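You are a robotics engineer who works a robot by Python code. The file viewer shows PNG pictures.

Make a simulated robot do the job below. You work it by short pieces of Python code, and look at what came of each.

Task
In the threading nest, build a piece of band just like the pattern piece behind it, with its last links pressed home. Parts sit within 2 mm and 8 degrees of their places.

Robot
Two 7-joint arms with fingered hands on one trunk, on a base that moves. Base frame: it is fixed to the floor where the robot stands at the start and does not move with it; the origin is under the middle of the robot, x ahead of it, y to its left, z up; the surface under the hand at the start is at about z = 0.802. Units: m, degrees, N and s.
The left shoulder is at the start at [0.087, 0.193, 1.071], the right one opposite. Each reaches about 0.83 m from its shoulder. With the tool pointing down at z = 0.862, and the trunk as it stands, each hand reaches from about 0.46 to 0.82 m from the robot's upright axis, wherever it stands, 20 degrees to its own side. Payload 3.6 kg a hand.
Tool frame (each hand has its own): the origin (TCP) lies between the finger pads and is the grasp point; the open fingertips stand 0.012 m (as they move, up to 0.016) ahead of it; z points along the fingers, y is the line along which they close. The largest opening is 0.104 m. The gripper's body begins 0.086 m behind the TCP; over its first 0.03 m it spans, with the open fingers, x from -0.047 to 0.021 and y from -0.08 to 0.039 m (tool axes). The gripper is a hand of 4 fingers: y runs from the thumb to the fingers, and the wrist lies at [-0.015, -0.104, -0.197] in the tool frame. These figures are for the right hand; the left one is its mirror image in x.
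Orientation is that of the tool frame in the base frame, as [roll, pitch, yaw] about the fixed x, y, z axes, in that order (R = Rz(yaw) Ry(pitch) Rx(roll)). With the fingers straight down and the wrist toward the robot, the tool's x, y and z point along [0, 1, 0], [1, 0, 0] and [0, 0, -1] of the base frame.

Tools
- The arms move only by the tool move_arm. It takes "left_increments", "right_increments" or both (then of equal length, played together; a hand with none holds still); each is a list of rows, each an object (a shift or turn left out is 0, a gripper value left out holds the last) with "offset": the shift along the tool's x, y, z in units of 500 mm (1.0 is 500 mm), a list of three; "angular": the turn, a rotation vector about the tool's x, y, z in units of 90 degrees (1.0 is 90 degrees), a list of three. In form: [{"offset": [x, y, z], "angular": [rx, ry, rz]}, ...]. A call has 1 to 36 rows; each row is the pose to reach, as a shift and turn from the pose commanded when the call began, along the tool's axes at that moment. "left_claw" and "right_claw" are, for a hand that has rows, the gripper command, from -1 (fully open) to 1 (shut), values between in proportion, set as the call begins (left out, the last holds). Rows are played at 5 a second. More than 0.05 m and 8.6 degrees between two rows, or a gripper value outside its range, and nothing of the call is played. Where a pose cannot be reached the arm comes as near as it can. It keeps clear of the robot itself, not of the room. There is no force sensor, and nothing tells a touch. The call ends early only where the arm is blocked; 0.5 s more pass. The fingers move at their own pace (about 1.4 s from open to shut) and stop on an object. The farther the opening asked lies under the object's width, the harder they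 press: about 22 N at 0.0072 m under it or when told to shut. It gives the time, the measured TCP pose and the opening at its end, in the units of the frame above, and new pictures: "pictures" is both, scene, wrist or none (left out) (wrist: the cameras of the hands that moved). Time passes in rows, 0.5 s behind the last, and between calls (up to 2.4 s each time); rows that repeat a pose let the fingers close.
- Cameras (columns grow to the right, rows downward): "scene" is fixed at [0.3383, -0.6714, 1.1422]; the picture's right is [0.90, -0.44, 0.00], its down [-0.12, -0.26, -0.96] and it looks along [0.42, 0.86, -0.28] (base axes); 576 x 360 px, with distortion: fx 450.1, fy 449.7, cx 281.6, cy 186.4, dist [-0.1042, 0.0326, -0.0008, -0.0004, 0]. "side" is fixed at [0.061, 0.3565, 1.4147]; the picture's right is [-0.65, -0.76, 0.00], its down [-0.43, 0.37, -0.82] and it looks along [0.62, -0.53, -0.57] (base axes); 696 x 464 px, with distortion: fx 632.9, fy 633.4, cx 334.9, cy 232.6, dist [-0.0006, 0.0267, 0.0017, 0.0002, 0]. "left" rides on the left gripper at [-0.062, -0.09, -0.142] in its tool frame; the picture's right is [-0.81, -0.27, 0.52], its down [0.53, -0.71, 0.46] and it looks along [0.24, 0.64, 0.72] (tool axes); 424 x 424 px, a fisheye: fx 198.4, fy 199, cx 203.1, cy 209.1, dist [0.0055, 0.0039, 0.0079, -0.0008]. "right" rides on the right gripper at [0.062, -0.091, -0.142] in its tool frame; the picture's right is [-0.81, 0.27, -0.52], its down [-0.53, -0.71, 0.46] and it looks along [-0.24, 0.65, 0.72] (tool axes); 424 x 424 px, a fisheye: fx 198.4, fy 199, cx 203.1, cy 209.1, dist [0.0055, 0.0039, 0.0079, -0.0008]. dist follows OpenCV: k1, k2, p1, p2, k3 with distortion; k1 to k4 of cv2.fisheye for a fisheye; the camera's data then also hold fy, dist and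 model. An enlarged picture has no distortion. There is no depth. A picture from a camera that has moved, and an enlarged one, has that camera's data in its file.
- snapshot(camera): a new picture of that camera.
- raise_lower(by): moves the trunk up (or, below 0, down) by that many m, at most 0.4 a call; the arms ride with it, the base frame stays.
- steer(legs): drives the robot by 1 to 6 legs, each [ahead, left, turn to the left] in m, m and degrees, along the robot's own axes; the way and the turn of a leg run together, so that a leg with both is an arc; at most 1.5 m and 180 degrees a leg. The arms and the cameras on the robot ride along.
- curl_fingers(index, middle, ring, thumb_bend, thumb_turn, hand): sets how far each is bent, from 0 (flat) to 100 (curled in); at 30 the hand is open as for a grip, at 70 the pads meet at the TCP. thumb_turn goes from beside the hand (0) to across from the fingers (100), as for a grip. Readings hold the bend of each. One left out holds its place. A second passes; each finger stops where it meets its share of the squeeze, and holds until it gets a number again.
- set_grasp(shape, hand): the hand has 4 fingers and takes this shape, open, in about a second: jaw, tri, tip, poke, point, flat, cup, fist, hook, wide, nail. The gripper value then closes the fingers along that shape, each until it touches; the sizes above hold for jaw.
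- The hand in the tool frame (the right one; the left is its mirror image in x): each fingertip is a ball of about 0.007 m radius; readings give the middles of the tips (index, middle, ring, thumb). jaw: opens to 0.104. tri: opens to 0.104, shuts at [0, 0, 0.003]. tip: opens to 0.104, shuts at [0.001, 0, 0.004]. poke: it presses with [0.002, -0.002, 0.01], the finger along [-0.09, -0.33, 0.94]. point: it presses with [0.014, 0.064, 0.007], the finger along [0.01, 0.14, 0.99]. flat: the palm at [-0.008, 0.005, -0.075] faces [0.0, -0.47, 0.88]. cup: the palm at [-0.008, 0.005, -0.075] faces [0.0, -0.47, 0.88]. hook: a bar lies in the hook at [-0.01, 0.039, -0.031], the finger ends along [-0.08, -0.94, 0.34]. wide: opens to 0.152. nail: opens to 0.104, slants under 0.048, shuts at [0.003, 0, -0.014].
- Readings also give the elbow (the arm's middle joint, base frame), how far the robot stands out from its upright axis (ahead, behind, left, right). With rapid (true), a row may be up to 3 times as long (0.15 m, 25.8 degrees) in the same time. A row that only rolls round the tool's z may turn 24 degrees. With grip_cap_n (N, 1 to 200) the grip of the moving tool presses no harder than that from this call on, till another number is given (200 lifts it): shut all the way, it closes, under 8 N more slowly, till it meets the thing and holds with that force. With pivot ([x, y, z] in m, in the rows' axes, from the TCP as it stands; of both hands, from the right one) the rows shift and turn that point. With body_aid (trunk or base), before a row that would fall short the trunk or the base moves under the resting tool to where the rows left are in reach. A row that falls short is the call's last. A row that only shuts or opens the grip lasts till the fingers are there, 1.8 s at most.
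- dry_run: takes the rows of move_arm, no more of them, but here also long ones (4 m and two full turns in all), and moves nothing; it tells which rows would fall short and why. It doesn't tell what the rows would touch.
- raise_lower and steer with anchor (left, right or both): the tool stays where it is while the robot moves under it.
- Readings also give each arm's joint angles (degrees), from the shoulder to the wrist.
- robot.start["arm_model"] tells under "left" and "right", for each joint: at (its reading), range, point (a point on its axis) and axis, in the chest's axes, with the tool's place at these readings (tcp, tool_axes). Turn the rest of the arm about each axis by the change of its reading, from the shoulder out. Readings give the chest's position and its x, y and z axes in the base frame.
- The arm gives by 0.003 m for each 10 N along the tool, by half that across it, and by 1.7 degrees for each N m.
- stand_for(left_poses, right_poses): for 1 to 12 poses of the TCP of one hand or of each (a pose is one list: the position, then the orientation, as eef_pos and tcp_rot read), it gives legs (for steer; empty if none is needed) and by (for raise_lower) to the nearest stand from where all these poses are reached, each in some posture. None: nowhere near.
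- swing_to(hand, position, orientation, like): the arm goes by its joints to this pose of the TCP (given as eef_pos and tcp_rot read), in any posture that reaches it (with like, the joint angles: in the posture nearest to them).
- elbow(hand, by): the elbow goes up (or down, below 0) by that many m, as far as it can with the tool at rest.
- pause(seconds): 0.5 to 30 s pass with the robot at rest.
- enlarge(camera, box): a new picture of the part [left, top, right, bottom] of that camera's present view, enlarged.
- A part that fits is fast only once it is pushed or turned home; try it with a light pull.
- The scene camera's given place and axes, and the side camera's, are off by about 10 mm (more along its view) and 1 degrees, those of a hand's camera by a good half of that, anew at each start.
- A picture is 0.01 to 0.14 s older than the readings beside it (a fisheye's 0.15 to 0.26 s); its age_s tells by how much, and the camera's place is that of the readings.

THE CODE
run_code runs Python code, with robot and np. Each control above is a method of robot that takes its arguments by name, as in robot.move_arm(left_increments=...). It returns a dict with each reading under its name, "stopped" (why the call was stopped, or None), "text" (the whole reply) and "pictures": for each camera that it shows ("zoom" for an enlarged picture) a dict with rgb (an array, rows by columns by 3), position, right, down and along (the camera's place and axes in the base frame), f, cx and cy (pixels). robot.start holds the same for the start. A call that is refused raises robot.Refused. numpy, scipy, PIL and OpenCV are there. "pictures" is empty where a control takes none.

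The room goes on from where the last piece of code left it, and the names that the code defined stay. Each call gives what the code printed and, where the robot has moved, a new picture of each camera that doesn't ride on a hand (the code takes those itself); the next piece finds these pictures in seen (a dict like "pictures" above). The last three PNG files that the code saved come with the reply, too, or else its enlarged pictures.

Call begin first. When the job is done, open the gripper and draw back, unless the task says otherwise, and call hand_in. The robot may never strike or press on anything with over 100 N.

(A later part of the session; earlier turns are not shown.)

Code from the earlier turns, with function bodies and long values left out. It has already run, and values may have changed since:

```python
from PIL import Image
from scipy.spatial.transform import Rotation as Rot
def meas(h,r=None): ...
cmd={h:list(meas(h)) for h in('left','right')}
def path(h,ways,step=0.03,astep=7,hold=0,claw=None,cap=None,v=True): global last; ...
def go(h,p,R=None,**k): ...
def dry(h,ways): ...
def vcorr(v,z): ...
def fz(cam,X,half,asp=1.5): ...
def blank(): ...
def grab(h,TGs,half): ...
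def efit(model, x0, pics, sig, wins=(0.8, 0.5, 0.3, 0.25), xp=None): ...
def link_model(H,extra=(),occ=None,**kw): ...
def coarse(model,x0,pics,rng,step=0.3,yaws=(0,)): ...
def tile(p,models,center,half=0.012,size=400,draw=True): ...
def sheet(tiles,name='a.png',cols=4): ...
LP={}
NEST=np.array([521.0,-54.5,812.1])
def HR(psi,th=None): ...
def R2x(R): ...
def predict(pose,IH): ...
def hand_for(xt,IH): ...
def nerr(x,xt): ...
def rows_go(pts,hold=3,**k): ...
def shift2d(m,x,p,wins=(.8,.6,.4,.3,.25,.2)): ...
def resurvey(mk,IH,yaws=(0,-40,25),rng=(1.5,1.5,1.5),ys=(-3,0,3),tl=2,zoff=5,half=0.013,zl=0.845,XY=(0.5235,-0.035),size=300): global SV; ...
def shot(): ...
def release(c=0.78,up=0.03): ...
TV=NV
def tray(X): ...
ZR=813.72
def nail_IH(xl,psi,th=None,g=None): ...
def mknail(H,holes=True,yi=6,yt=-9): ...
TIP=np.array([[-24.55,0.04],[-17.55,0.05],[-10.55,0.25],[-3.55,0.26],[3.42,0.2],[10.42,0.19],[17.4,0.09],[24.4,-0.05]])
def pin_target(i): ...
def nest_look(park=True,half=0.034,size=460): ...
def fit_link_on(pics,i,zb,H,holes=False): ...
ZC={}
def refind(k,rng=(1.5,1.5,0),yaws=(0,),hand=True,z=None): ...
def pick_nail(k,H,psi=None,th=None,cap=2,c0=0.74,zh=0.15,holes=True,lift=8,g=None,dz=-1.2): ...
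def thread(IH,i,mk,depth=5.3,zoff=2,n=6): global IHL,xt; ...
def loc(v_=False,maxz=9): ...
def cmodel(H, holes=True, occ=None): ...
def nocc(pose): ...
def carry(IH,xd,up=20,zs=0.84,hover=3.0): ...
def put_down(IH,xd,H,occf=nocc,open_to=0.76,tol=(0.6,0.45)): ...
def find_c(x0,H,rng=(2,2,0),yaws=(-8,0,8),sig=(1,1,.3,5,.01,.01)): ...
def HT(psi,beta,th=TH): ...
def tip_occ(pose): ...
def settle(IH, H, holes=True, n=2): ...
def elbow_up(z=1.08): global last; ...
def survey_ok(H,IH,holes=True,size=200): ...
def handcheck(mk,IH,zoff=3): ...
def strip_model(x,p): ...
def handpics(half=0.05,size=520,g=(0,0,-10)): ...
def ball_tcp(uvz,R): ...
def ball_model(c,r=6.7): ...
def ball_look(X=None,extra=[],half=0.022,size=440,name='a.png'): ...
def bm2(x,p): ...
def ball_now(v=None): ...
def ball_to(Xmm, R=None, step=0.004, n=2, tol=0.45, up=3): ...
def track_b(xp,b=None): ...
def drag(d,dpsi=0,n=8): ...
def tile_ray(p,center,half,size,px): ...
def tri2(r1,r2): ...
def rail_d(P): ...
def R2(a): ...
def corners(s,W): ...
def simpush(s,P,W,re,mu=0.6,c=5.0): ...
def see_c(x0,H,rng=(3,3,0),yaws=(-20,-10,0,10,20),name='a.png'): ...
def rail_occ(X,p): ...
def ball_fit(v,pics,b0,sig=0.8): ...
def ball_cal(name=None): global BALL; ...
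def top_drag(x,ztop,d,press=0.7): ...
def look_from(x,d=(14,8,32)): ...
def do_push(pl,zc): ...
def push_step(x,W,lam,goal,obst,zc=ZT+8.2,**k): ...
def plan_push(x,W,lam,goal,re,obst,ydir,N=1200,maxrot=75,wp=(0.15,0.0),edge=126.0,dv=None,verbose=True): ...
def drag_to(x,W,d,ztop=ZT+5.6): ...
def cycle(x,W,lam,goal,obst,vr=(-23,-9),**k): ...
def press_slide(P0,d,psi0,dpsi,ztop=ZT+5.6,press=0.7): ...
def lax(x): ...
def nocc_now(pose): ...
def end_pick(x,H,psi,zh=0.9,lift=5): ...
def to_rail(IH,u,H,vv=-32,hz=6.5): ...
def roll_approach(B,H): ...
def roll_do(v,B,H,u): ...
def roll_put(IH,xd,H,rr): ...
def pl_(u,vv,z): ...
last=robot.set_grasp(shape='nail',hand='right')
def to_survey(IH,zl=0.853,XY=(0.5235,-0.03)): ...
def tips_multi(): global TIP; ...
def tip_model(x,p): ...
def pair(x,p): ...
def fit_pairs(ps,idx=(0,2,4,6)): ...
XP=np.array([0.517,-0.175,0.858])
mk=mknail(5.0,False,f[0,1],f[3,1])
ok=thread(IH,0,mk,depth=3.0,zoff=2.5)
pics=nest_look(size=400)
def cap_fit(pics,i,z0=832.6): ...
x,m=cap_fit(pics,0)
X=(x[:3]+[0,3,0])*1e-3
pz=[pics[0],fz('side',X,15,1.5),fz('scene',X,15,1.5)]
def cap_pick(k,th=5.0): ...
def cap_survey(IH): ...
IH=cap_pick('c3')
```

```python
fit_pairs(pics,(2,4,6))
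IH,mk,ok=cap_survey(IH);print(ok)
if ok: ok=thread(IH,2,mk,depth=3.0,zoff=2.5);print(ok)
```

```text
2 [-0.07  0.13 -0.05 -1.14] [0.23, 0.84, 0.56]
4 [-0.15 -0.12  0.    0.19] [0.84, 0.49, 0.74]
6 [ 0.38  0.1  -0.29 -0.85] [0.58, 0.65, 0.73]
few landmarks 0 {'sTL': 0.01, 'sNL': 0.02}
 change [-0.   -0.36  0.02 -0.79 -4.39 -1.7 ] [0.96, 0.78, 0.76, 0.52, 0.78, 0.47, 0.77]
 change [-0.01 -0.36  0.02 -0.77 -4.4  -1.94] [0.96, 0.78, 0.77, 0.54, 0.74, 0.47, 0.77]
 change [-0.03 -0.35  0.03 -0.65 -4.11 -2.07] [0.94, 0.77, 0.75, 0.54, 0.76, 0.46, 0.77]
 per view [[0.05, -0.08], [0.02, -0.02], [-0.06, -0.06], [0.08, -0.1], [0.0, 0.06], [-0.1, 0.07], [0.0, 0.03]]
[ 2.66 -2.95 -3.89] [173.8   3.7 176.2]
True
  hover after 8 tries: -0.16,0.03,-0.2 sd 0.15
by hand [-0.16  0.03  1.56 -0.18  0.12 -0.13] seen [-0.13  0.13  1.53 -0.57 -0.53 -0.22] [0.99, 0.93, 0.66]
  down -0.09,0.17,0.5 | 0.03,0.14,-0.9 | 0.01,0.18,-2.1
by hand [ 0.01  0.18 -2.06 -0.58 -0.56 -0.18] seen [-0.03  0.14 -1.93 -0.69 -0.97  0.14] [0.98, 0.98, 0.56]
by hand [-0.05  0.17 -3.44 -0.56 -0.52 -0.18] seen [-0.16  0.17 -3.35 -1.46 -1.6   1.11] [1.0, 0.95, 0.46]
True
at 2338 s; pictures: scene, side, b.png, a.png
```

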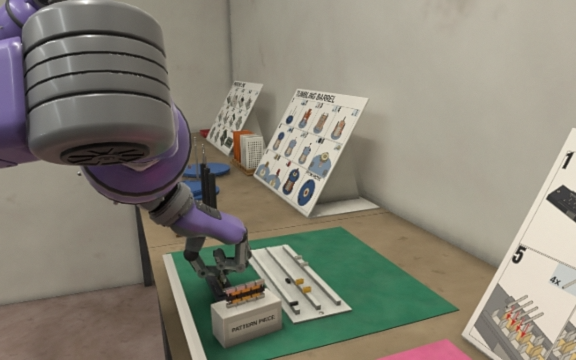

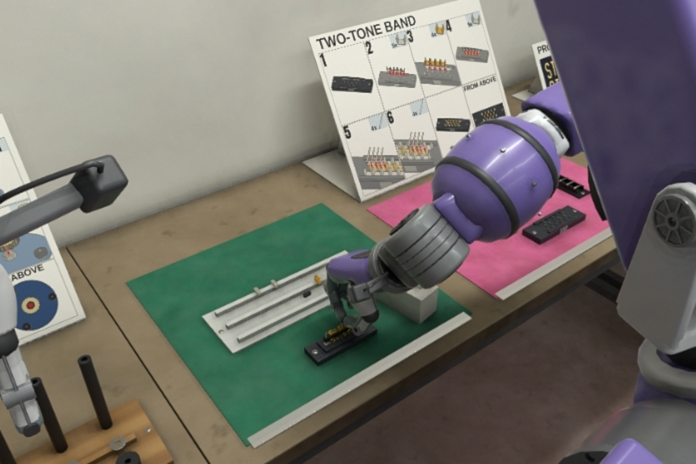

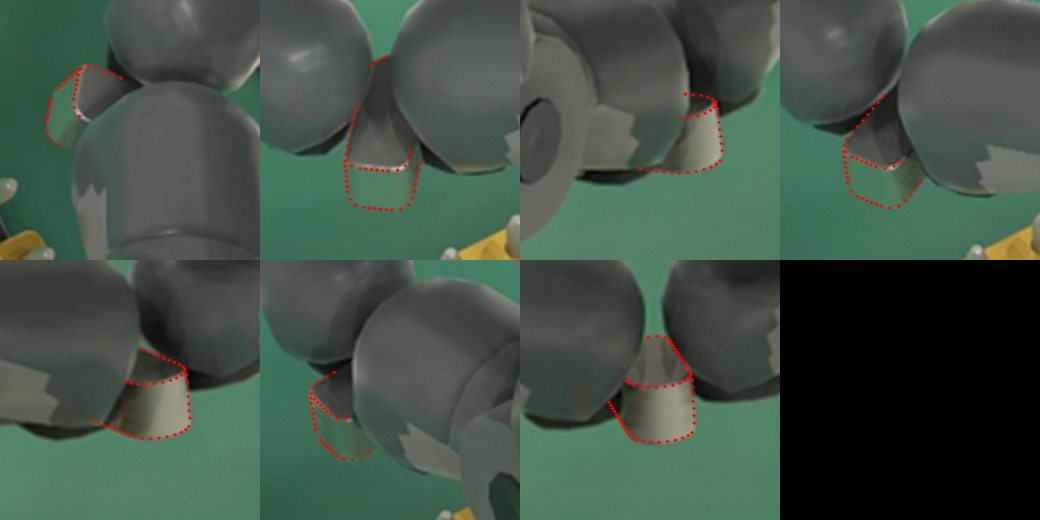

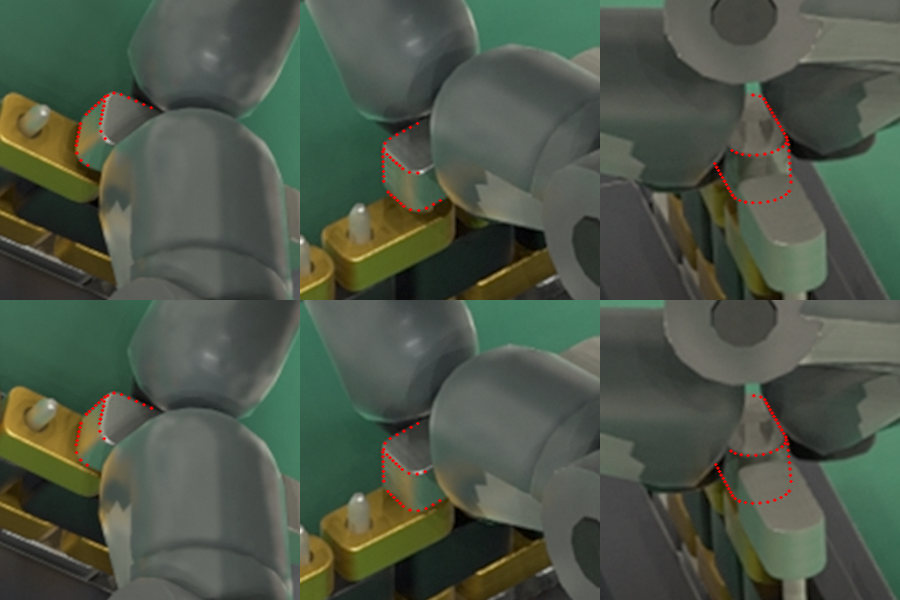

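```python
release(0.8,0.03); pics=nest_look(size=400);Image.open('a.png').save('b.png')
for i in (0,2): cap_fit(pics,i)
fit_pairs(pics,(4,6))
IH=cap_pick('c2')
```

```text
w 0.0068 [  2.7  10.  -13.4   2.1 -10.5 -14.7]
w 0.0095 [  3.   12.1 -13.    2.8 -12.5 -15.1]
cap 0 z 832.41 [-0.28  0.22 -0.19  1.94  0.95 -0.37] [0.62, 0.8, 0.86]
cap 2 z 832.48 [-0.    0.19 -0.12 -0.22 -0.44  0.6 ] [0.78, 0.94, 0.74]
4 [-0.18  0.04  0.09 -0.95] [0.85, 0.08, 0.62]
6 [ 0.37  0.11 -0.31 -0.77] [0.58, 0.69, 0.8]
c2 moved [0.01 0.01 0.01 0.09] [0.92, 0.8, 0.96] tray [ 14.   31.8 813.7] -5.0
w 0.0141 [  2.8  14.6 -12.7   2.9 -15.9 -15.2]
  hover after 1 tries: -0.39,-0.08,0.3 sd 0.08
w 0.0025 [  4.    6.5 -14.    2.4 -10.6 -15.5]
held: change [-0.3 -2.  -1.2  1.   1.7  2.3] [0.66, 0.92, 0.75] [[4.0, 6.5, -14.0], [2.4, -10.6, -15.5]] 5
held: change [ 0.2  0.3  0.2  1.4 -5.   2. ] [0.68, 0.82, 0.68] [[4.0, 6.5, -14.0], [2.4, -10.6, -15.5]] 5
in hand [ 2.69 -1.71 -4.05] [177.3   3.2 179. ] last change 0.44
at 2364 s; pictures: scene, side, a.png, b.png, c.png
```

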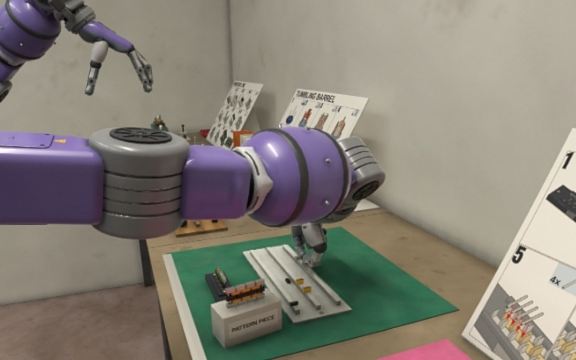

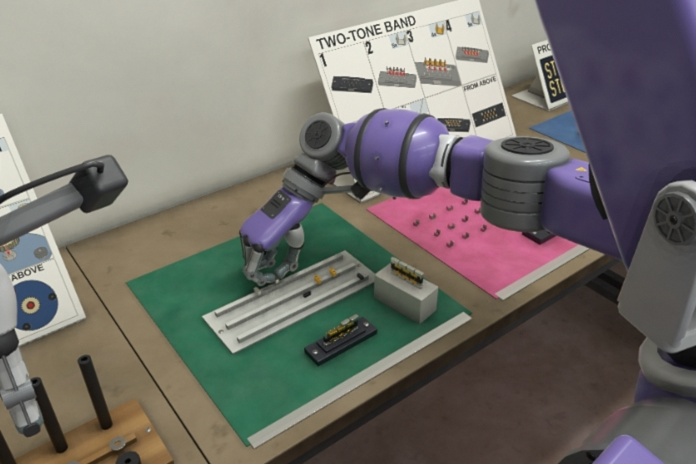

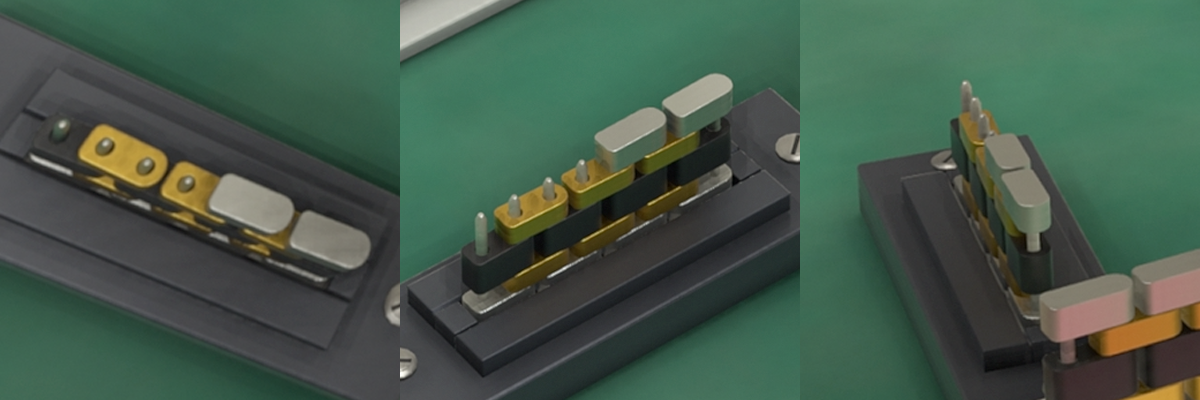

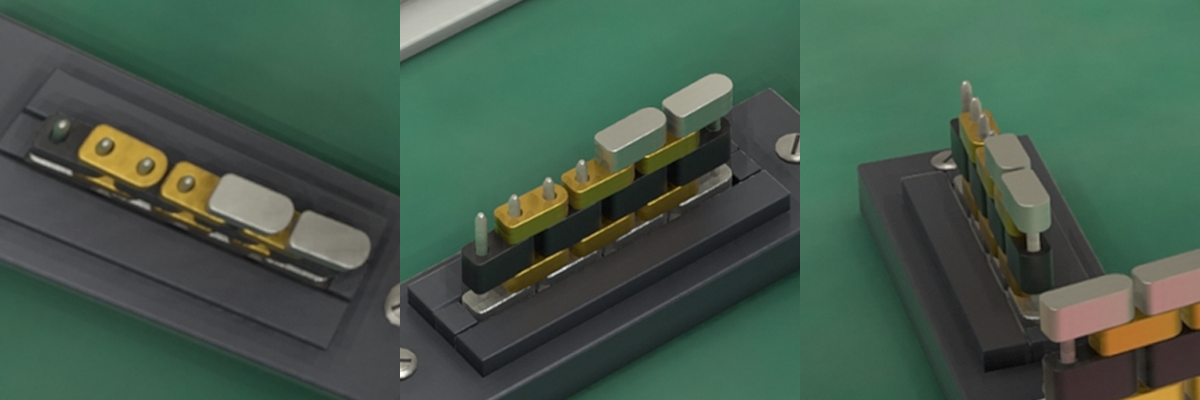

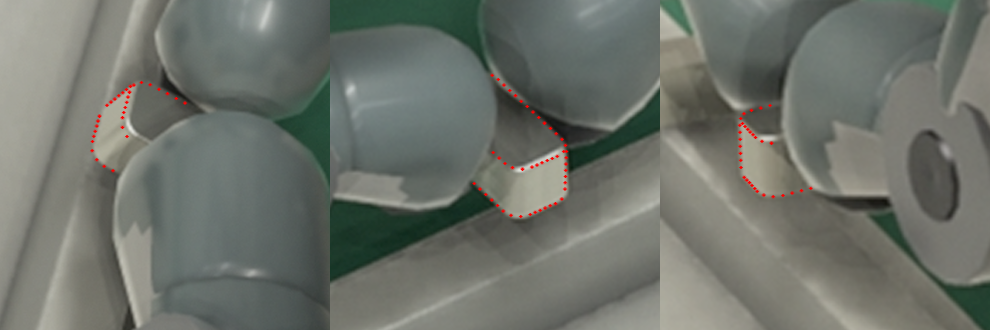

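```python
TIP[4]=[3.5-0.06,-0.02];TIP[5]=[10.5-0.06,-0.05]
IH,mk,ok=cap_survey(IH);print(ok)
if ok: ok=thread(IH,4,mk,depth=3.0,zoff=2.5);print(ok)
```

```text
few landmarks 0 {'sTL': 0.03, 'sNL': 0.05}
 change [-0.01 -0.72 -0.44 -0.88 -7.54 -3.06] [0.89, 0.72, 0.78, 0.67, 0.8, 0.59, 0.71]
 change [-0.01 -0.72 -0.45 -0.89 -7.44 -3.19] [0.89, 0.75, 0.75, 0.66, 0.8, 0.61, 0.66]
 change [-0.01 -0.72 -0.44 -0.76 -7.46 -2.97] [0.89, 0.68, 0.78, 0.68, 0.78, 0.59, 0.72]
 per view [[0.07, -0.1], [0.09, -0.05], [0.02, 0.03], [-0.04, 0.02], [-0.01, -0.02], [-0.02, 0.06], [-0.02, 0.03]]
[ 2.1  -2.17 -3.65] [178.1  10.8 176. ]
True
  hover after 1 tries: -0.07,0.03,-0.5 sd 0.16
by hand [-0.07  0.03  1.33 -0.12  0.02 -0.12] seen [-0.13  0.09  1.17  0.42 -1.87 -0.3 ] [0.96, 0.95, 0.64]
  down -0.05,0.15,0.1 | 0.00,0.11,-0.9 | -0.04,0.04,-1.9
by hand [-0.04  0.04 -1.85  0.4  -1.81 -0.34] seen [-0.12  0.09 -1.89  0.95 -2.61  1.02] [0.98, 0.97, 0.39]
by hand [-0.08 -0.01 -2.88  0.43 -1.82 -0.33] seen [-0.22  0.08 -2.96 -0.02 -3.47  0.86] [0.93, 0.96, 0.38]
True
at 2385 s; pictures: scene, side, b.png, a.png
```

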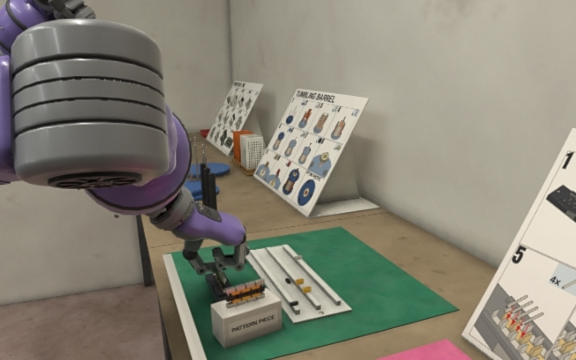

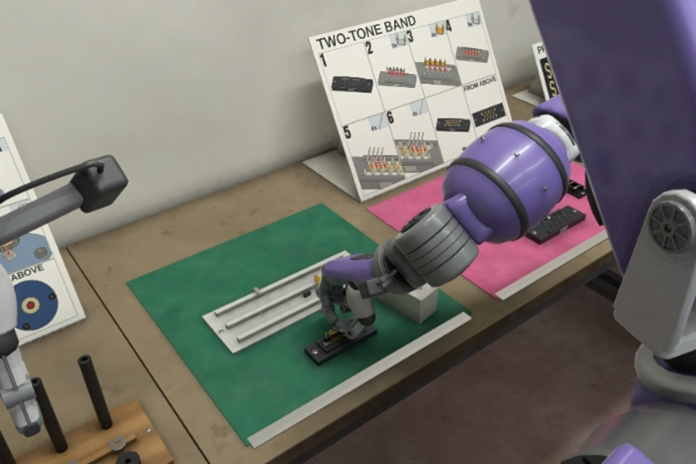

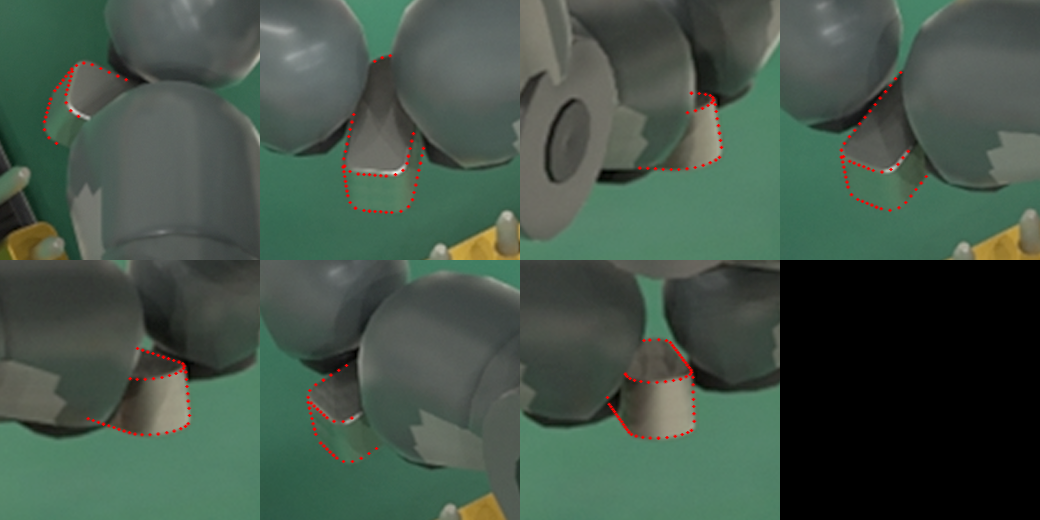

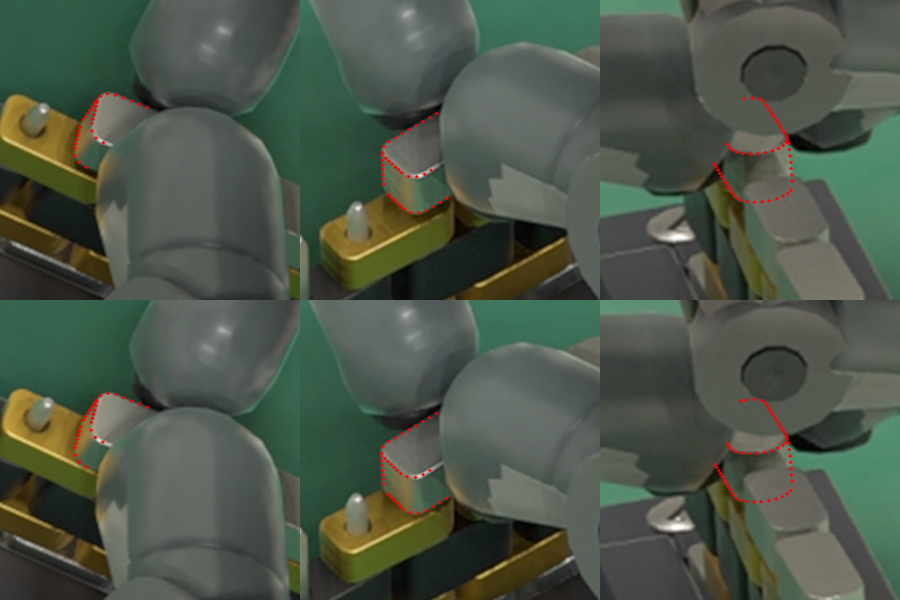

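```python
release(0.8,0.03); pics=nest_look(size=400)
for i in (0,2,4): cap_fit(pics,i)
fit_pairs(pics,(6,))
IH=cap_pick('c1',th=4)
```

```text
w 0.0059 [  3.3   9.5 -13.7   2.1 -10.1 -15. ]
w 0.0103 [  2.9  12.5 -15.2   1.7 -13.2 -15. ]
cap 0 z 832.41 [-0.29  0.22 -0.19  1.87  0.89 -0.4 ] [0.63, 0.85, 0.85]
cap 2 z 832.49 [-0.08  0.16 -0.11 -0.23 -0.65  0.74] [0.72, 0.88, 0.68]
cap 4 z 832.48 [ 0.11  0.11 -0.12  1.64 -0.19  0.33] [0.79, 0.91, 0.7]
6 [ 0.19  0.03 -0.1   0.08] [0.46, 0.69, 0.46]
c1 moved [ 0.05 -0.03 -0.04 -0.13] [0.93, 0.85, 0.91] tray [ 42.7  32.4 813.7] -5.1
w 0.0155 [  3.2  15.7 -13.8   1.2 -16.3 -14.8]
  hover after 1 tries: -0.23,-0.10,-0.2 sd 0.08
w 0.0014 [  5.    5.5 -13.6   2.4 -10.9 -15.5]
held: change [ 0.  -2.  -1.8  5.   0.9 -0.1] [0.85, 0.85, 0.71] [[5.0, 5.5, -13.6], [2.4, -10.9, -15.5]] 5
held: change [ 0.1  0.7 -0.7 -1.5 -9.6 15. ] [0.96, 0.87, 0.62] [[3.6, 4.6, -13.9], [2.4, -9.4, -15.5]] 5
in hand [ 2.5  -1.45 -2.95] [ 175.7    8.8 -169.3] last change 1.03
at 2410 s; pictures: scene, side, a.png, c.png
```

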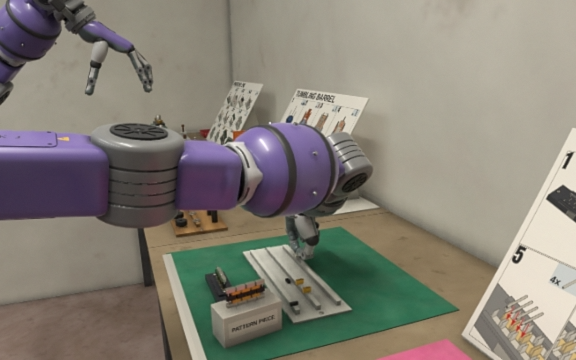

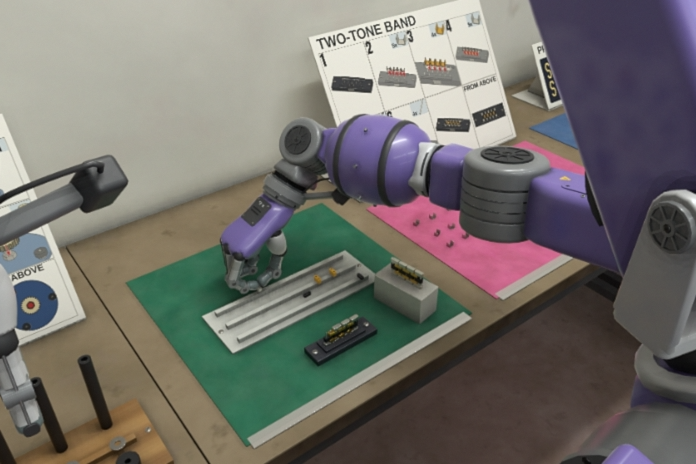

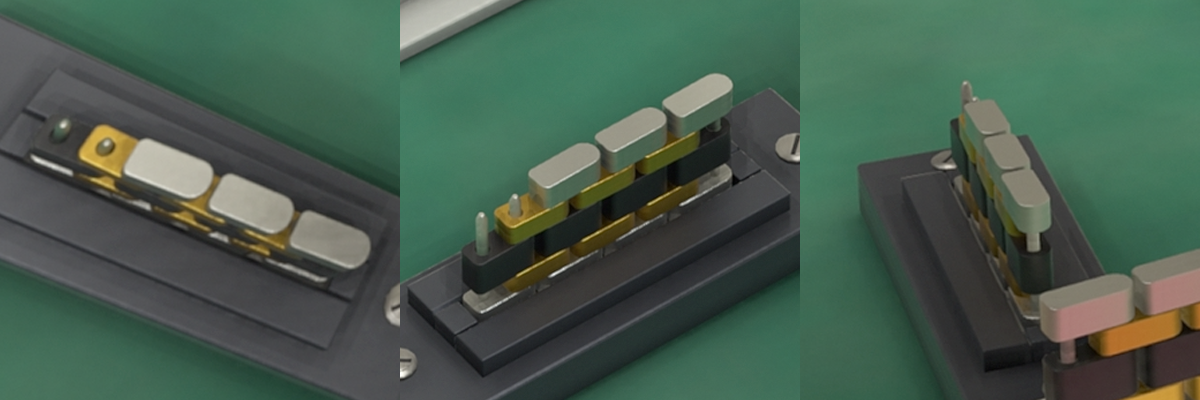

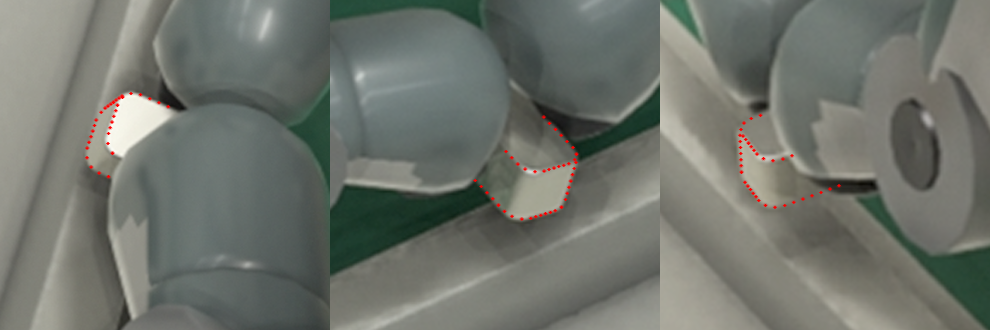

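```python
v=loc();xh=predict((v['p'],v['R']),IH);print(np.round(xh,1),np.round(tray(xh),2))
dz=xh[2]-ZR;c=cmd['right'][0].copy();dv=(32-tray(xh)[1])
rows_go([c+TV*dv*1e-3-[0,0,dz/3e3]]*2+[c+TV*dv*1e-3-[0,0,(dz-1.5)*1e-3]]*2+[c+TV*dv*1e-3-[0,0,(dz-0.2)*1e-3]],hold=5)
release(0.78,0.025)
go('right',[0.645,xh[1]*1e-3-0.01,0.885],HR(45),hold=5,v=False)
LP['c1']=np.r_[xh[:2]+TV[:2]*dv,ZR,xh[3],0,0]
xx,tl=refind('c1',rng=(2,2,0),yaws=(-8,0,8));sheet(tl)
```

```text
[671.2 -25.8 820.1  -1.6  -8.7  14.9] [ 41.67  32.53 820.13]
w 0.0059 [  3.4   9.9 -13.5   2.6 -11.3 -15. ]
w 0.011 [  3.7  13.6 -14.3   2.6 -13.6 -14.7]
c1 moved [ 0.12  0.01 -0.    1.86] [0.91, 0.85, 0.91] tray [ 41.7  32.1 813.7] 0.3
at 2419 s; pictures: scene, side, a.png
```

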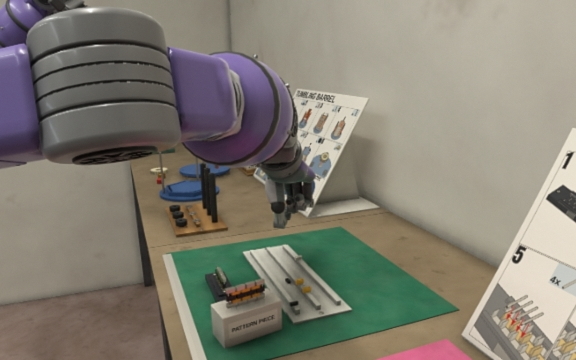

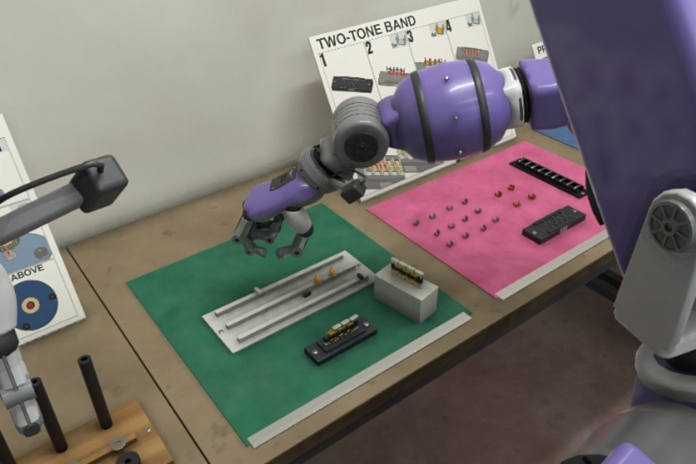

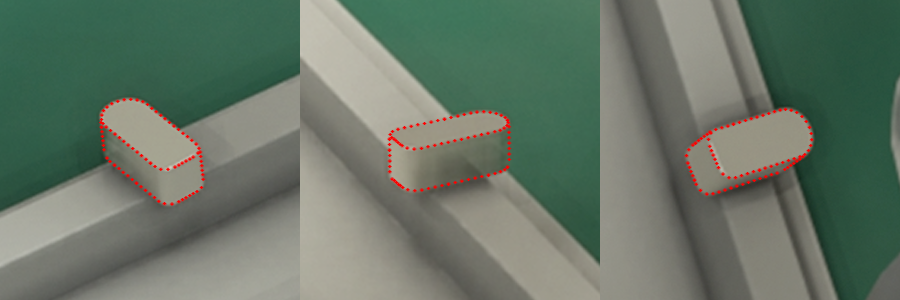

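```python
LP['c1']=np.r_[xx[:2],ZR,xx[3],0,0]
IH,q=pick_nail('c1',5.0,psi=88,th=3,c0=0.76,zh=0.1,holes=False,dz=-0.8)
if IH is not None: IH,q,d=settle(IH,5.0,False,n=2)
```

```text
w 0.0165 [  2.8  15.7 -14.    3.3 -16.1 -14.2]
poor fix [0.0604 0.2013 0.3505] {} 42
at 2431 s; pictures: scene, side, 7263_zoom.png, 7264_zoom.png, 7265_zoom.png
```

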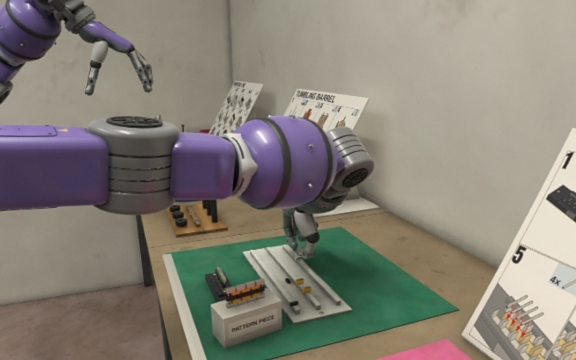

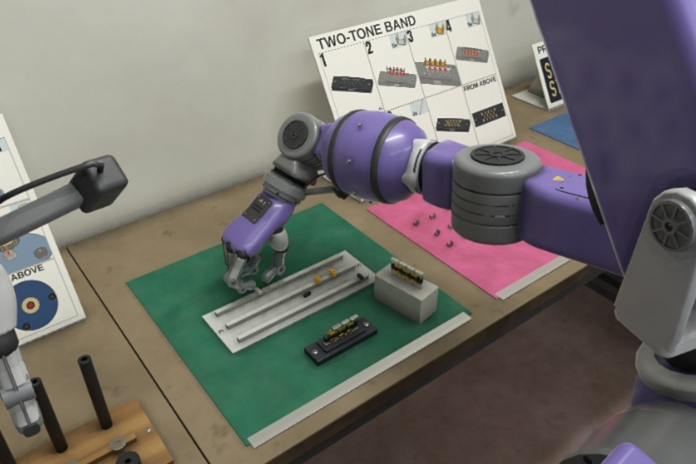

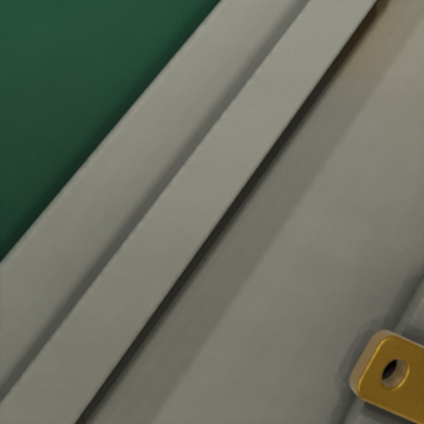

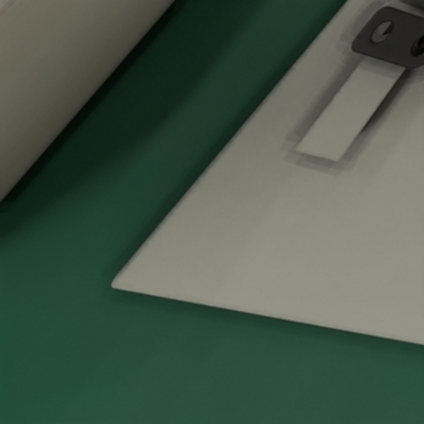

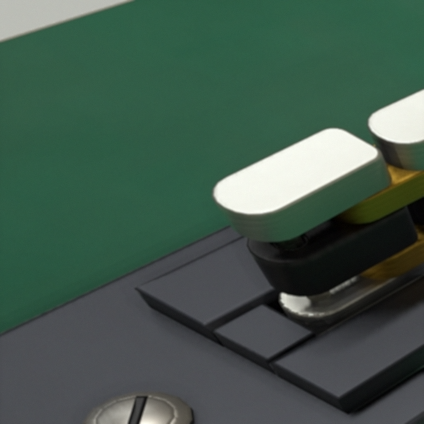

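```python
go('right',cmd['right'][0]+[0,0,0.006],hold=6,v=False);ZC.clear()
v=loc(True);print(np.round((meas('right')[0]-cmd['right'][0])*1e3,2))
v=loc(True);blank()
```

```text
true-cmd [-0.18  1.9   0.56] [0.32 0.21 0.11] {} 43 [0.07 0.2  0.32] 9
[-1.92 -0.21 15.67]
true-cmd [-0.19  1.89  0.67] [0.3  0.19 0.12] {} 45 [0.07 0.2  0.32] 9
at 2433 s; pictures: scene, side, a.png
```

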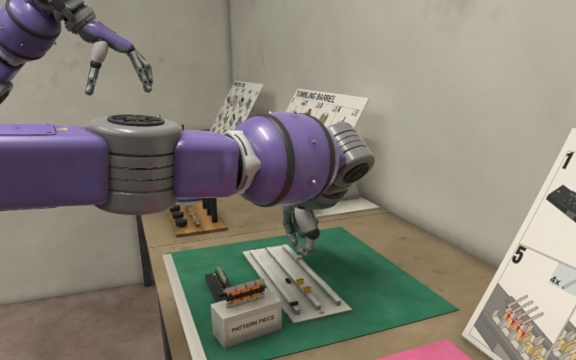

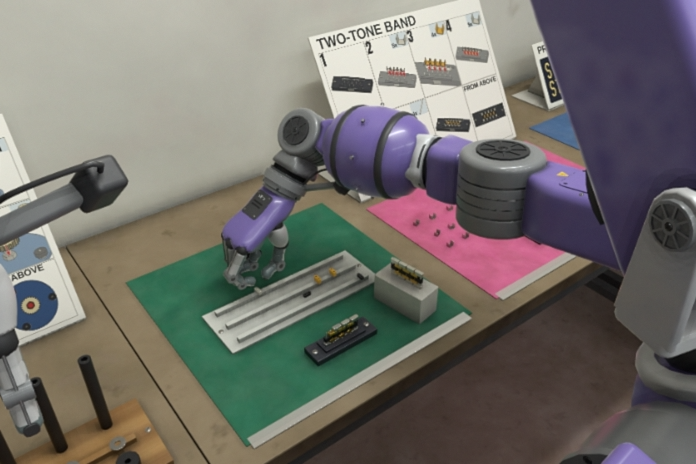

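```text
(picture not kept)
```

```python
print(last['text'][:700]);print(np.degrees(Rot.from_matrix(meas('right')[1]@cmd['right'][1].T).as_rotvec()))
cmd['right']=[np.array(a).copy() for a in meas('right')]
v=loc(True)
xl=LP['c1']
for psi,th in ((88,3),(85,4),(83,4),(80,4),(85,5.5)):
    p,R=hand_for(xl,nail_IH(xl,psi,th));print(psi,th,dry('right',[(p+[0,0,0.02],R),(p,R)])[:330])
blank()
```

```text
time_s: 2432.7
left_eef_pos: [0.4399, 0.3298, 1.1004]
left_tcp_rot: [179.9, 0.0, 90.0]
left_gripper_width: 0.104
left_shape: jaw
left_bend: [30.0, 30.0, 30.0, 30.0, 97.0]
left_fingertips: [[-0.0062, 0.0581, 0.003], [0.0114, 0.0584, 0.0038], [0.0276, 0.0601, 0.0002], [0.0005, -0.0585, 0.0018]]
left_joint angles: [137.6, 78.5, -59.9, 116.6, 89.3, -98.6, 36.9]
left_elbow: [0.1675, 0.4929, 1.1188]
right_eef_pos: [0.6721, -0.0268, 0.8291]
right_tcp_rot: [177.0, 0.2, 177.9]
right_gripper_width: 0.0135
right_shape: nail
right_bend: [73.0, 93.0, 95.0, 50.0, 100.0]
right_fingertips: [[0.0032, 0.0139, -0.0141], [-0.0089, -0.004, -0.0473], [-0.0246, -0.0075, -0.0553], [0.0022, -0.0137, -0.0147]]
right_
[-0.0072 -0.1999 -0.1   ]
true-cmd [-1.29 -1.03 -0.59] [ 0.29  0.23 -0.02] {'G1': 0.04, 'G2': 0.07, 'kF': 0.23, 'sTL': 0.04, 'sNL': 0.09} 192 [0.03 0.04 0.06] 9
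88 3 right hand would fall short: row 2 (row 2: the arm is stretched; short by 0.011 m and 0.0 degrees; the last pose is in reach with the trunk moved by -0.05 m; with body_aid the robot looks for a place from which the rows are in reach)
right fingertips at the last pose, as now bent (base frame): [[0.671, -0.012, 0.822], [0.682, -0
85 4 every row is in reach
right fingertips at the last pose, as now bent (base frame): [[0.672, -0.012, 0.822], [0.682, -0.033, 0.854], [0.698, -0.038, 0.862], [0.67, -0.04, 0.821]]
83 4 every row is in reach
right fingertips at the last pose, as now bent (base frame): [[0.672, -0.012, 0.822], [0.682, -0.034, 0.854], [0.697, -0.039, 0.862], [0.67, -0.04, 0.821]]
80 4 every row is in reach
right fingertips at the last pose, as now bent (base frame): [[0.673, -0.012, 0.822], [0.681, -0.034, 0.854], [0.696, -0.04, 0.862], [0.669, -0.04, 0.821]]
85 5.5 every row is in reach
right fingertips at the last pose, as now bent (base frame): [[0.672, -0.012, 0.823], [0.682, -0.034, 0.854], [0.697, -0.039, 0.861], [0.67, -0.04, 0.821]]
at 2433 s; pictures: scene, side, a.png
```

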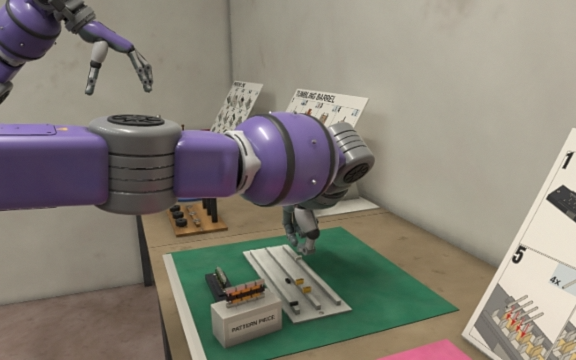

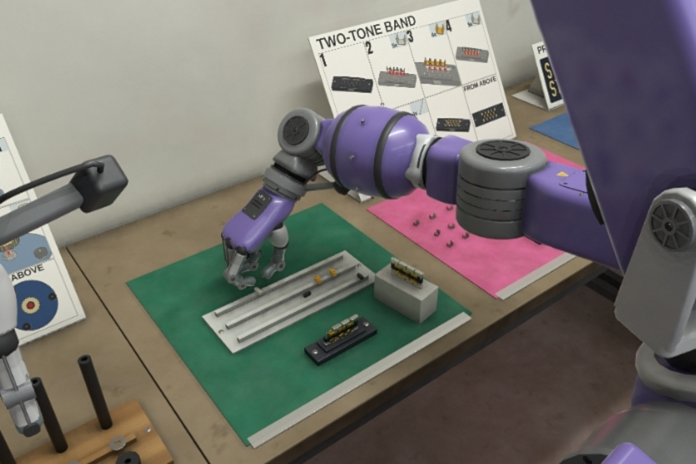

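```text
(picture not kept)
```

```python
_path0=path
def path(h,ways,*a,**k):
    r=_path0(h,ways,*a,**k)
    if np.linalg.norm(meas(h)[0]-cmd[h][0])>0.0065 and not PRESSING:
        print('OFF COMMAND',np.round((meas(h)[0]-cmd[h][0])*1e3,1),r['text'][-400:]);cmd[h]=[np.array(x).copy() for x in meas(h)];raise RuntimeError('short move')
    return r
PRESSING=False
IH,q=pick_nail('c1',5.0,psi=84.5,th=5,c0=0.78,zh=0.25,holes=False,dz=-0.8)
if IH is not None: IH,q,d=settle(IH,5.0,False,n=2)
```

```text
w 0.016 [  2.9  15.1 -14.1   2.8 -16.  -15.6]
  hover after 1 tries: -0.32,-0.27,0.3 sd 0.08
w 0.0015 [  3.7   5.9 -12.8   1.8 -10.2 -14.4]
held: change [ 0.  -2.  -1.5 -1.9 -1.9  2.5] [0.94, 0.84, 0.61] [[3.7, 5.9, -12.8], [1.8, -10.2, -14.4]] 5
held: change [ 0.1 -0.1  0.  -0.7 -3.   0.8] [0.87, 0.91, 0.71] [[3.7, 5.9, -12.8], [1.8, -10.2, -14.4]] 5
in hand [ 2.21 -2.24 -3.54] [176.4   5.  178. ] last change 0.11
at 2448 s; pictures: scene, side, c.png
```

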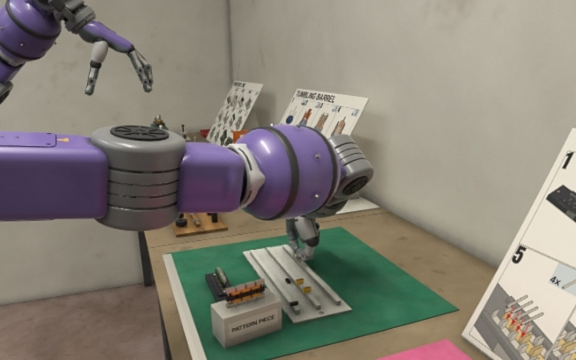

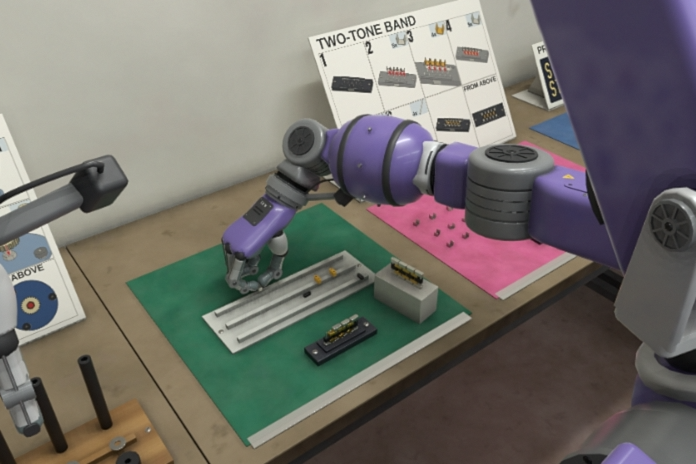

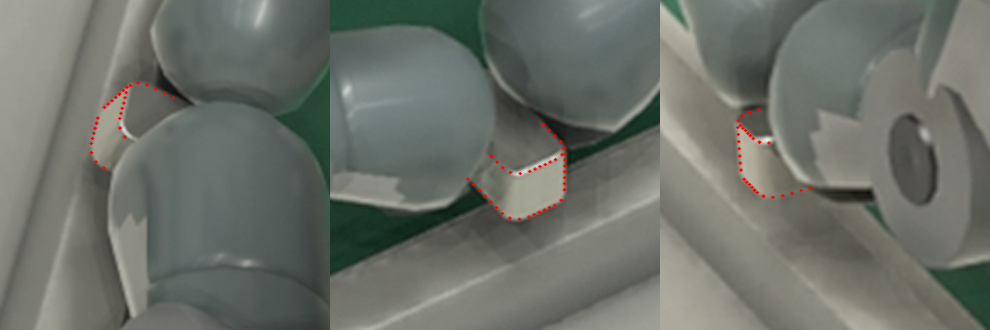

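```python
TIP[6]=[17.5+0.25,0.08];TIP[7]=[24.5+0.25,0.03]
IH,mk,ok=cap_survey(IH);print(ok)
if ok: ok=thread(IH,6,mk,depth=3.0,zoff=2.5);print(ok)
```

```text
few landmarks 0 {'sTL': 0.05, 'sNL': 0.05}
 change [ 0.15 -0.66 -0.35 -0.64 -9.1   0.75] [0.96, 0.84, 0.79, 0.62, 0.86, 0.61, 0.81]
 change [ 0.16 -0.66 -0.35 -0.71 -9.12  0.81] [0.96, 0.82, 0.79, 0.63, 0.86, 0.57, 0.83]
 change [ 0.16 -0.66 -0.35 -0.71 -9.12  0.91] [0.96, 0.82, 0.79, 0.63, 0.87, 0.57, 0.81]
 per view [[0.02, -0.08], [0.01, -0.02], [0.01, -0.0], [-0.04, -0.01], [-0.01, -0.01], [-0.01, 0.05], [-0.02, 0.05]]
[ 1.55 -2.51 -3.26] [176.7  14.1 178.8]
True
  hover after 5 tries: -0.05,-0.19,-0.1 sd 0.16
by hand [-0.05 -0.19  1.69  0.12 -0.04 -0.31] seen [-0.1  -0.2   1.61  1.2  -0.89 -0.26] [0.9, 0.96, 0.5]
  down -0.25,-0.22,0.6 | -0.23,-0.23,-0.4 | -0.11,-0.27,-1.4
by hand [-0.11 -0.27 -1.39  1.26 -0.83 -0.25] seen [-0.09 -0.25 -1.44  1.37 -1.43 -0.61] [1.0, 0.94, 0.42]
by hand [-0.14 -0.2  -2.75  1.24 -0.82 -0.26] seen [-0.18 -0.09 -2.96  1.39 -1.82 -0.5 ] [1.0, 0.94, 0.37]
True
at 2479 s; pictures: scene, side, b.png, a.png
```

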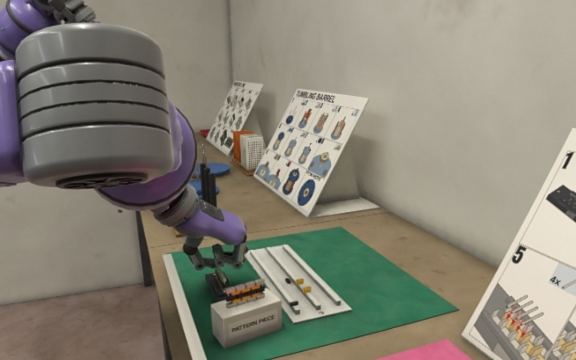

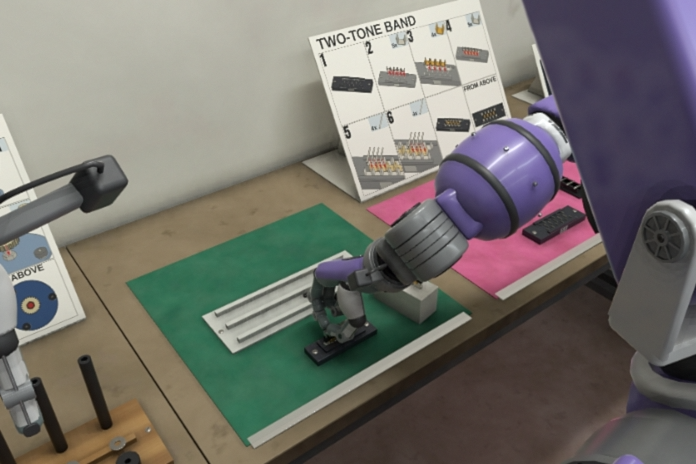

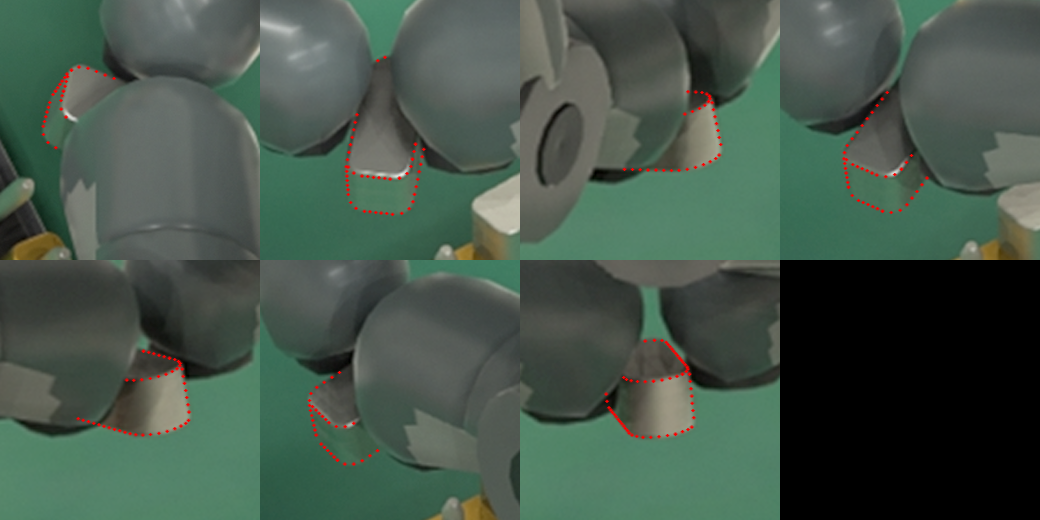

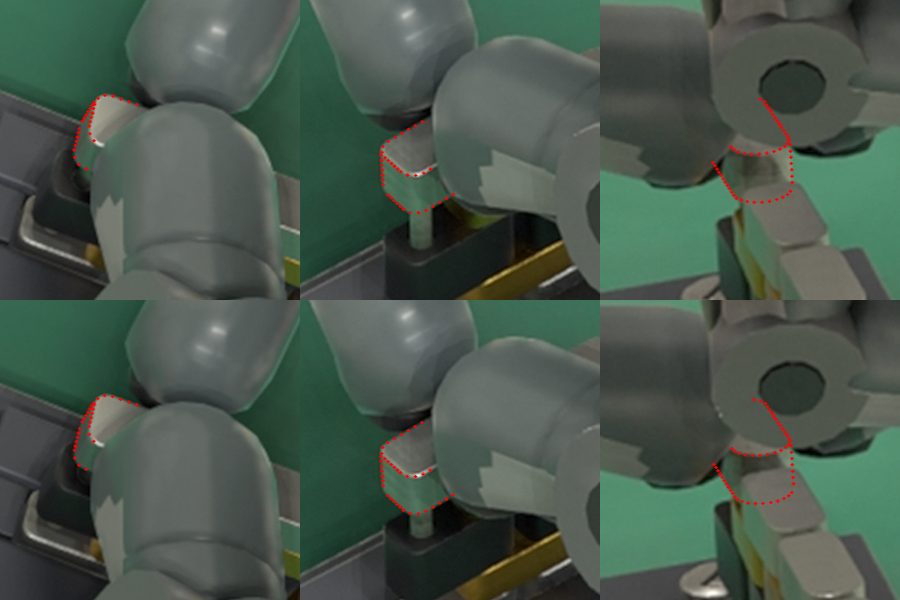

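```python
release(0.8,0.03); pics=nest_look(size=500);Image.open('a.png').save('b.png')
CAP0={i:cap_fit(pics,i)[0] for i in (0,2,4,6)}
for i in (1,3,5): x=fit_link_on(pics,i,NEST[2]+16.35,4.0)
# pattern: fit the four caps, then the lower layers with the same x,y
pp=[fz('side',XP,28,1.5),fz('scene',XP,34,1.3)]
go('right',[0.575,-0.215,0.93],HR(-10),hold=5,v=False);v=loc();w=grab('right',[XP],50);w['e']=v['e'];pp.append(vcorr(w,w['z'][0]));print(v['sd'])
A,e1=tri2(tile_ray(pp[0],XP,0.036,700,(187,155)),tile_ray(pp[1],XP,0.036,700,(528,168)))
B,e2=tri2(tile_ray(pp[0],XP,0.036,700,(514,326)),tile_ray(pp[1],XP,0.036,700,(160,272)));print(A,B,e1,e2)
yw=np.degrees(np.arctan2(*(A-B)[[1,0]]));mc=link_model(5.0,holes=False);PC=[]
for k in range(4):
    x0=np.r_[B+(A-B)*k/3-[0,0,5],yw,0,0];x=coarse(mc,x0,pp,(1.2,1.2,1.2),0.4,(0,));x,s,q=efit(mc,x,pp,[1,1,1,3,.5,.5]);PC.append(x);print(np.round(x,2),q)
sheet([tile(p,[(mc,x) for x in PC],XP,0.036,600) for p in pp])
```

```text
w 0.0059 [  3.2   9.9 -12.9   1.8 -10.2 -14.4]
w 0.009 [  2.8  11.9 -12.9   1.6 -13.  -15. ]
cap 0 z 832.40 [-0.29  0.24 -0.2   1.86  0.98 -0.07] [0.59, 0.85, 0.86]
cap 2 z 832.49 [-0.11  0.14 -0.11 -0.15 -0.6   0.76] [0.68, 0.82, 0.71]
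cap 4 z 832.48 [-0.03  0.05 -0.12  1.57 -0.58  0.34] [0.74, 0.84, 0.72]
cap 6 z 832.47 [-0.22 -0.04 -0.13  2.71 -0.48  0.51] [0.81, 0.9, 0.63]
link on 1 [ 0.07 -0.12 -0.09  1.8  -0.17  0.12] [0.26, 0.64, 0.4]
link on 3 [ 0.02 -0.08 -0.12 -1.76 -0.79 -0.04] [0.2, 0.53, 0.37]
link on 5 [-0.07 -0.14 -0.14 -0.21 -0.39 -0.62] [0.23, 0.59, 0.33]
[0.109  0.0737 0.1019]
[ 538.4774 -172.4047  872.3678] [ 496.7286 -176.2556  872.554 ] 0.16982176497117024 0.0788645618972217
[ 496.85 -176.13  867.82    5.11   -0.12    0.29] [0.92, 0.79, 0.44]
[ 510.73 -174.87  867.82    5.26    0.09   -0.06] [0.84, 0.79, 0.57]
[ 524.6  -173.62  867.79    4.74    0.04    0.05] [0.87, 0.73, 0.48]
[ 538.57 -172.34  867.75    5.     -0.11    0.1 ] [0.84, 0.75, 0.3]
at 2488 s; pictures: scene, side, b.png, a.png
```

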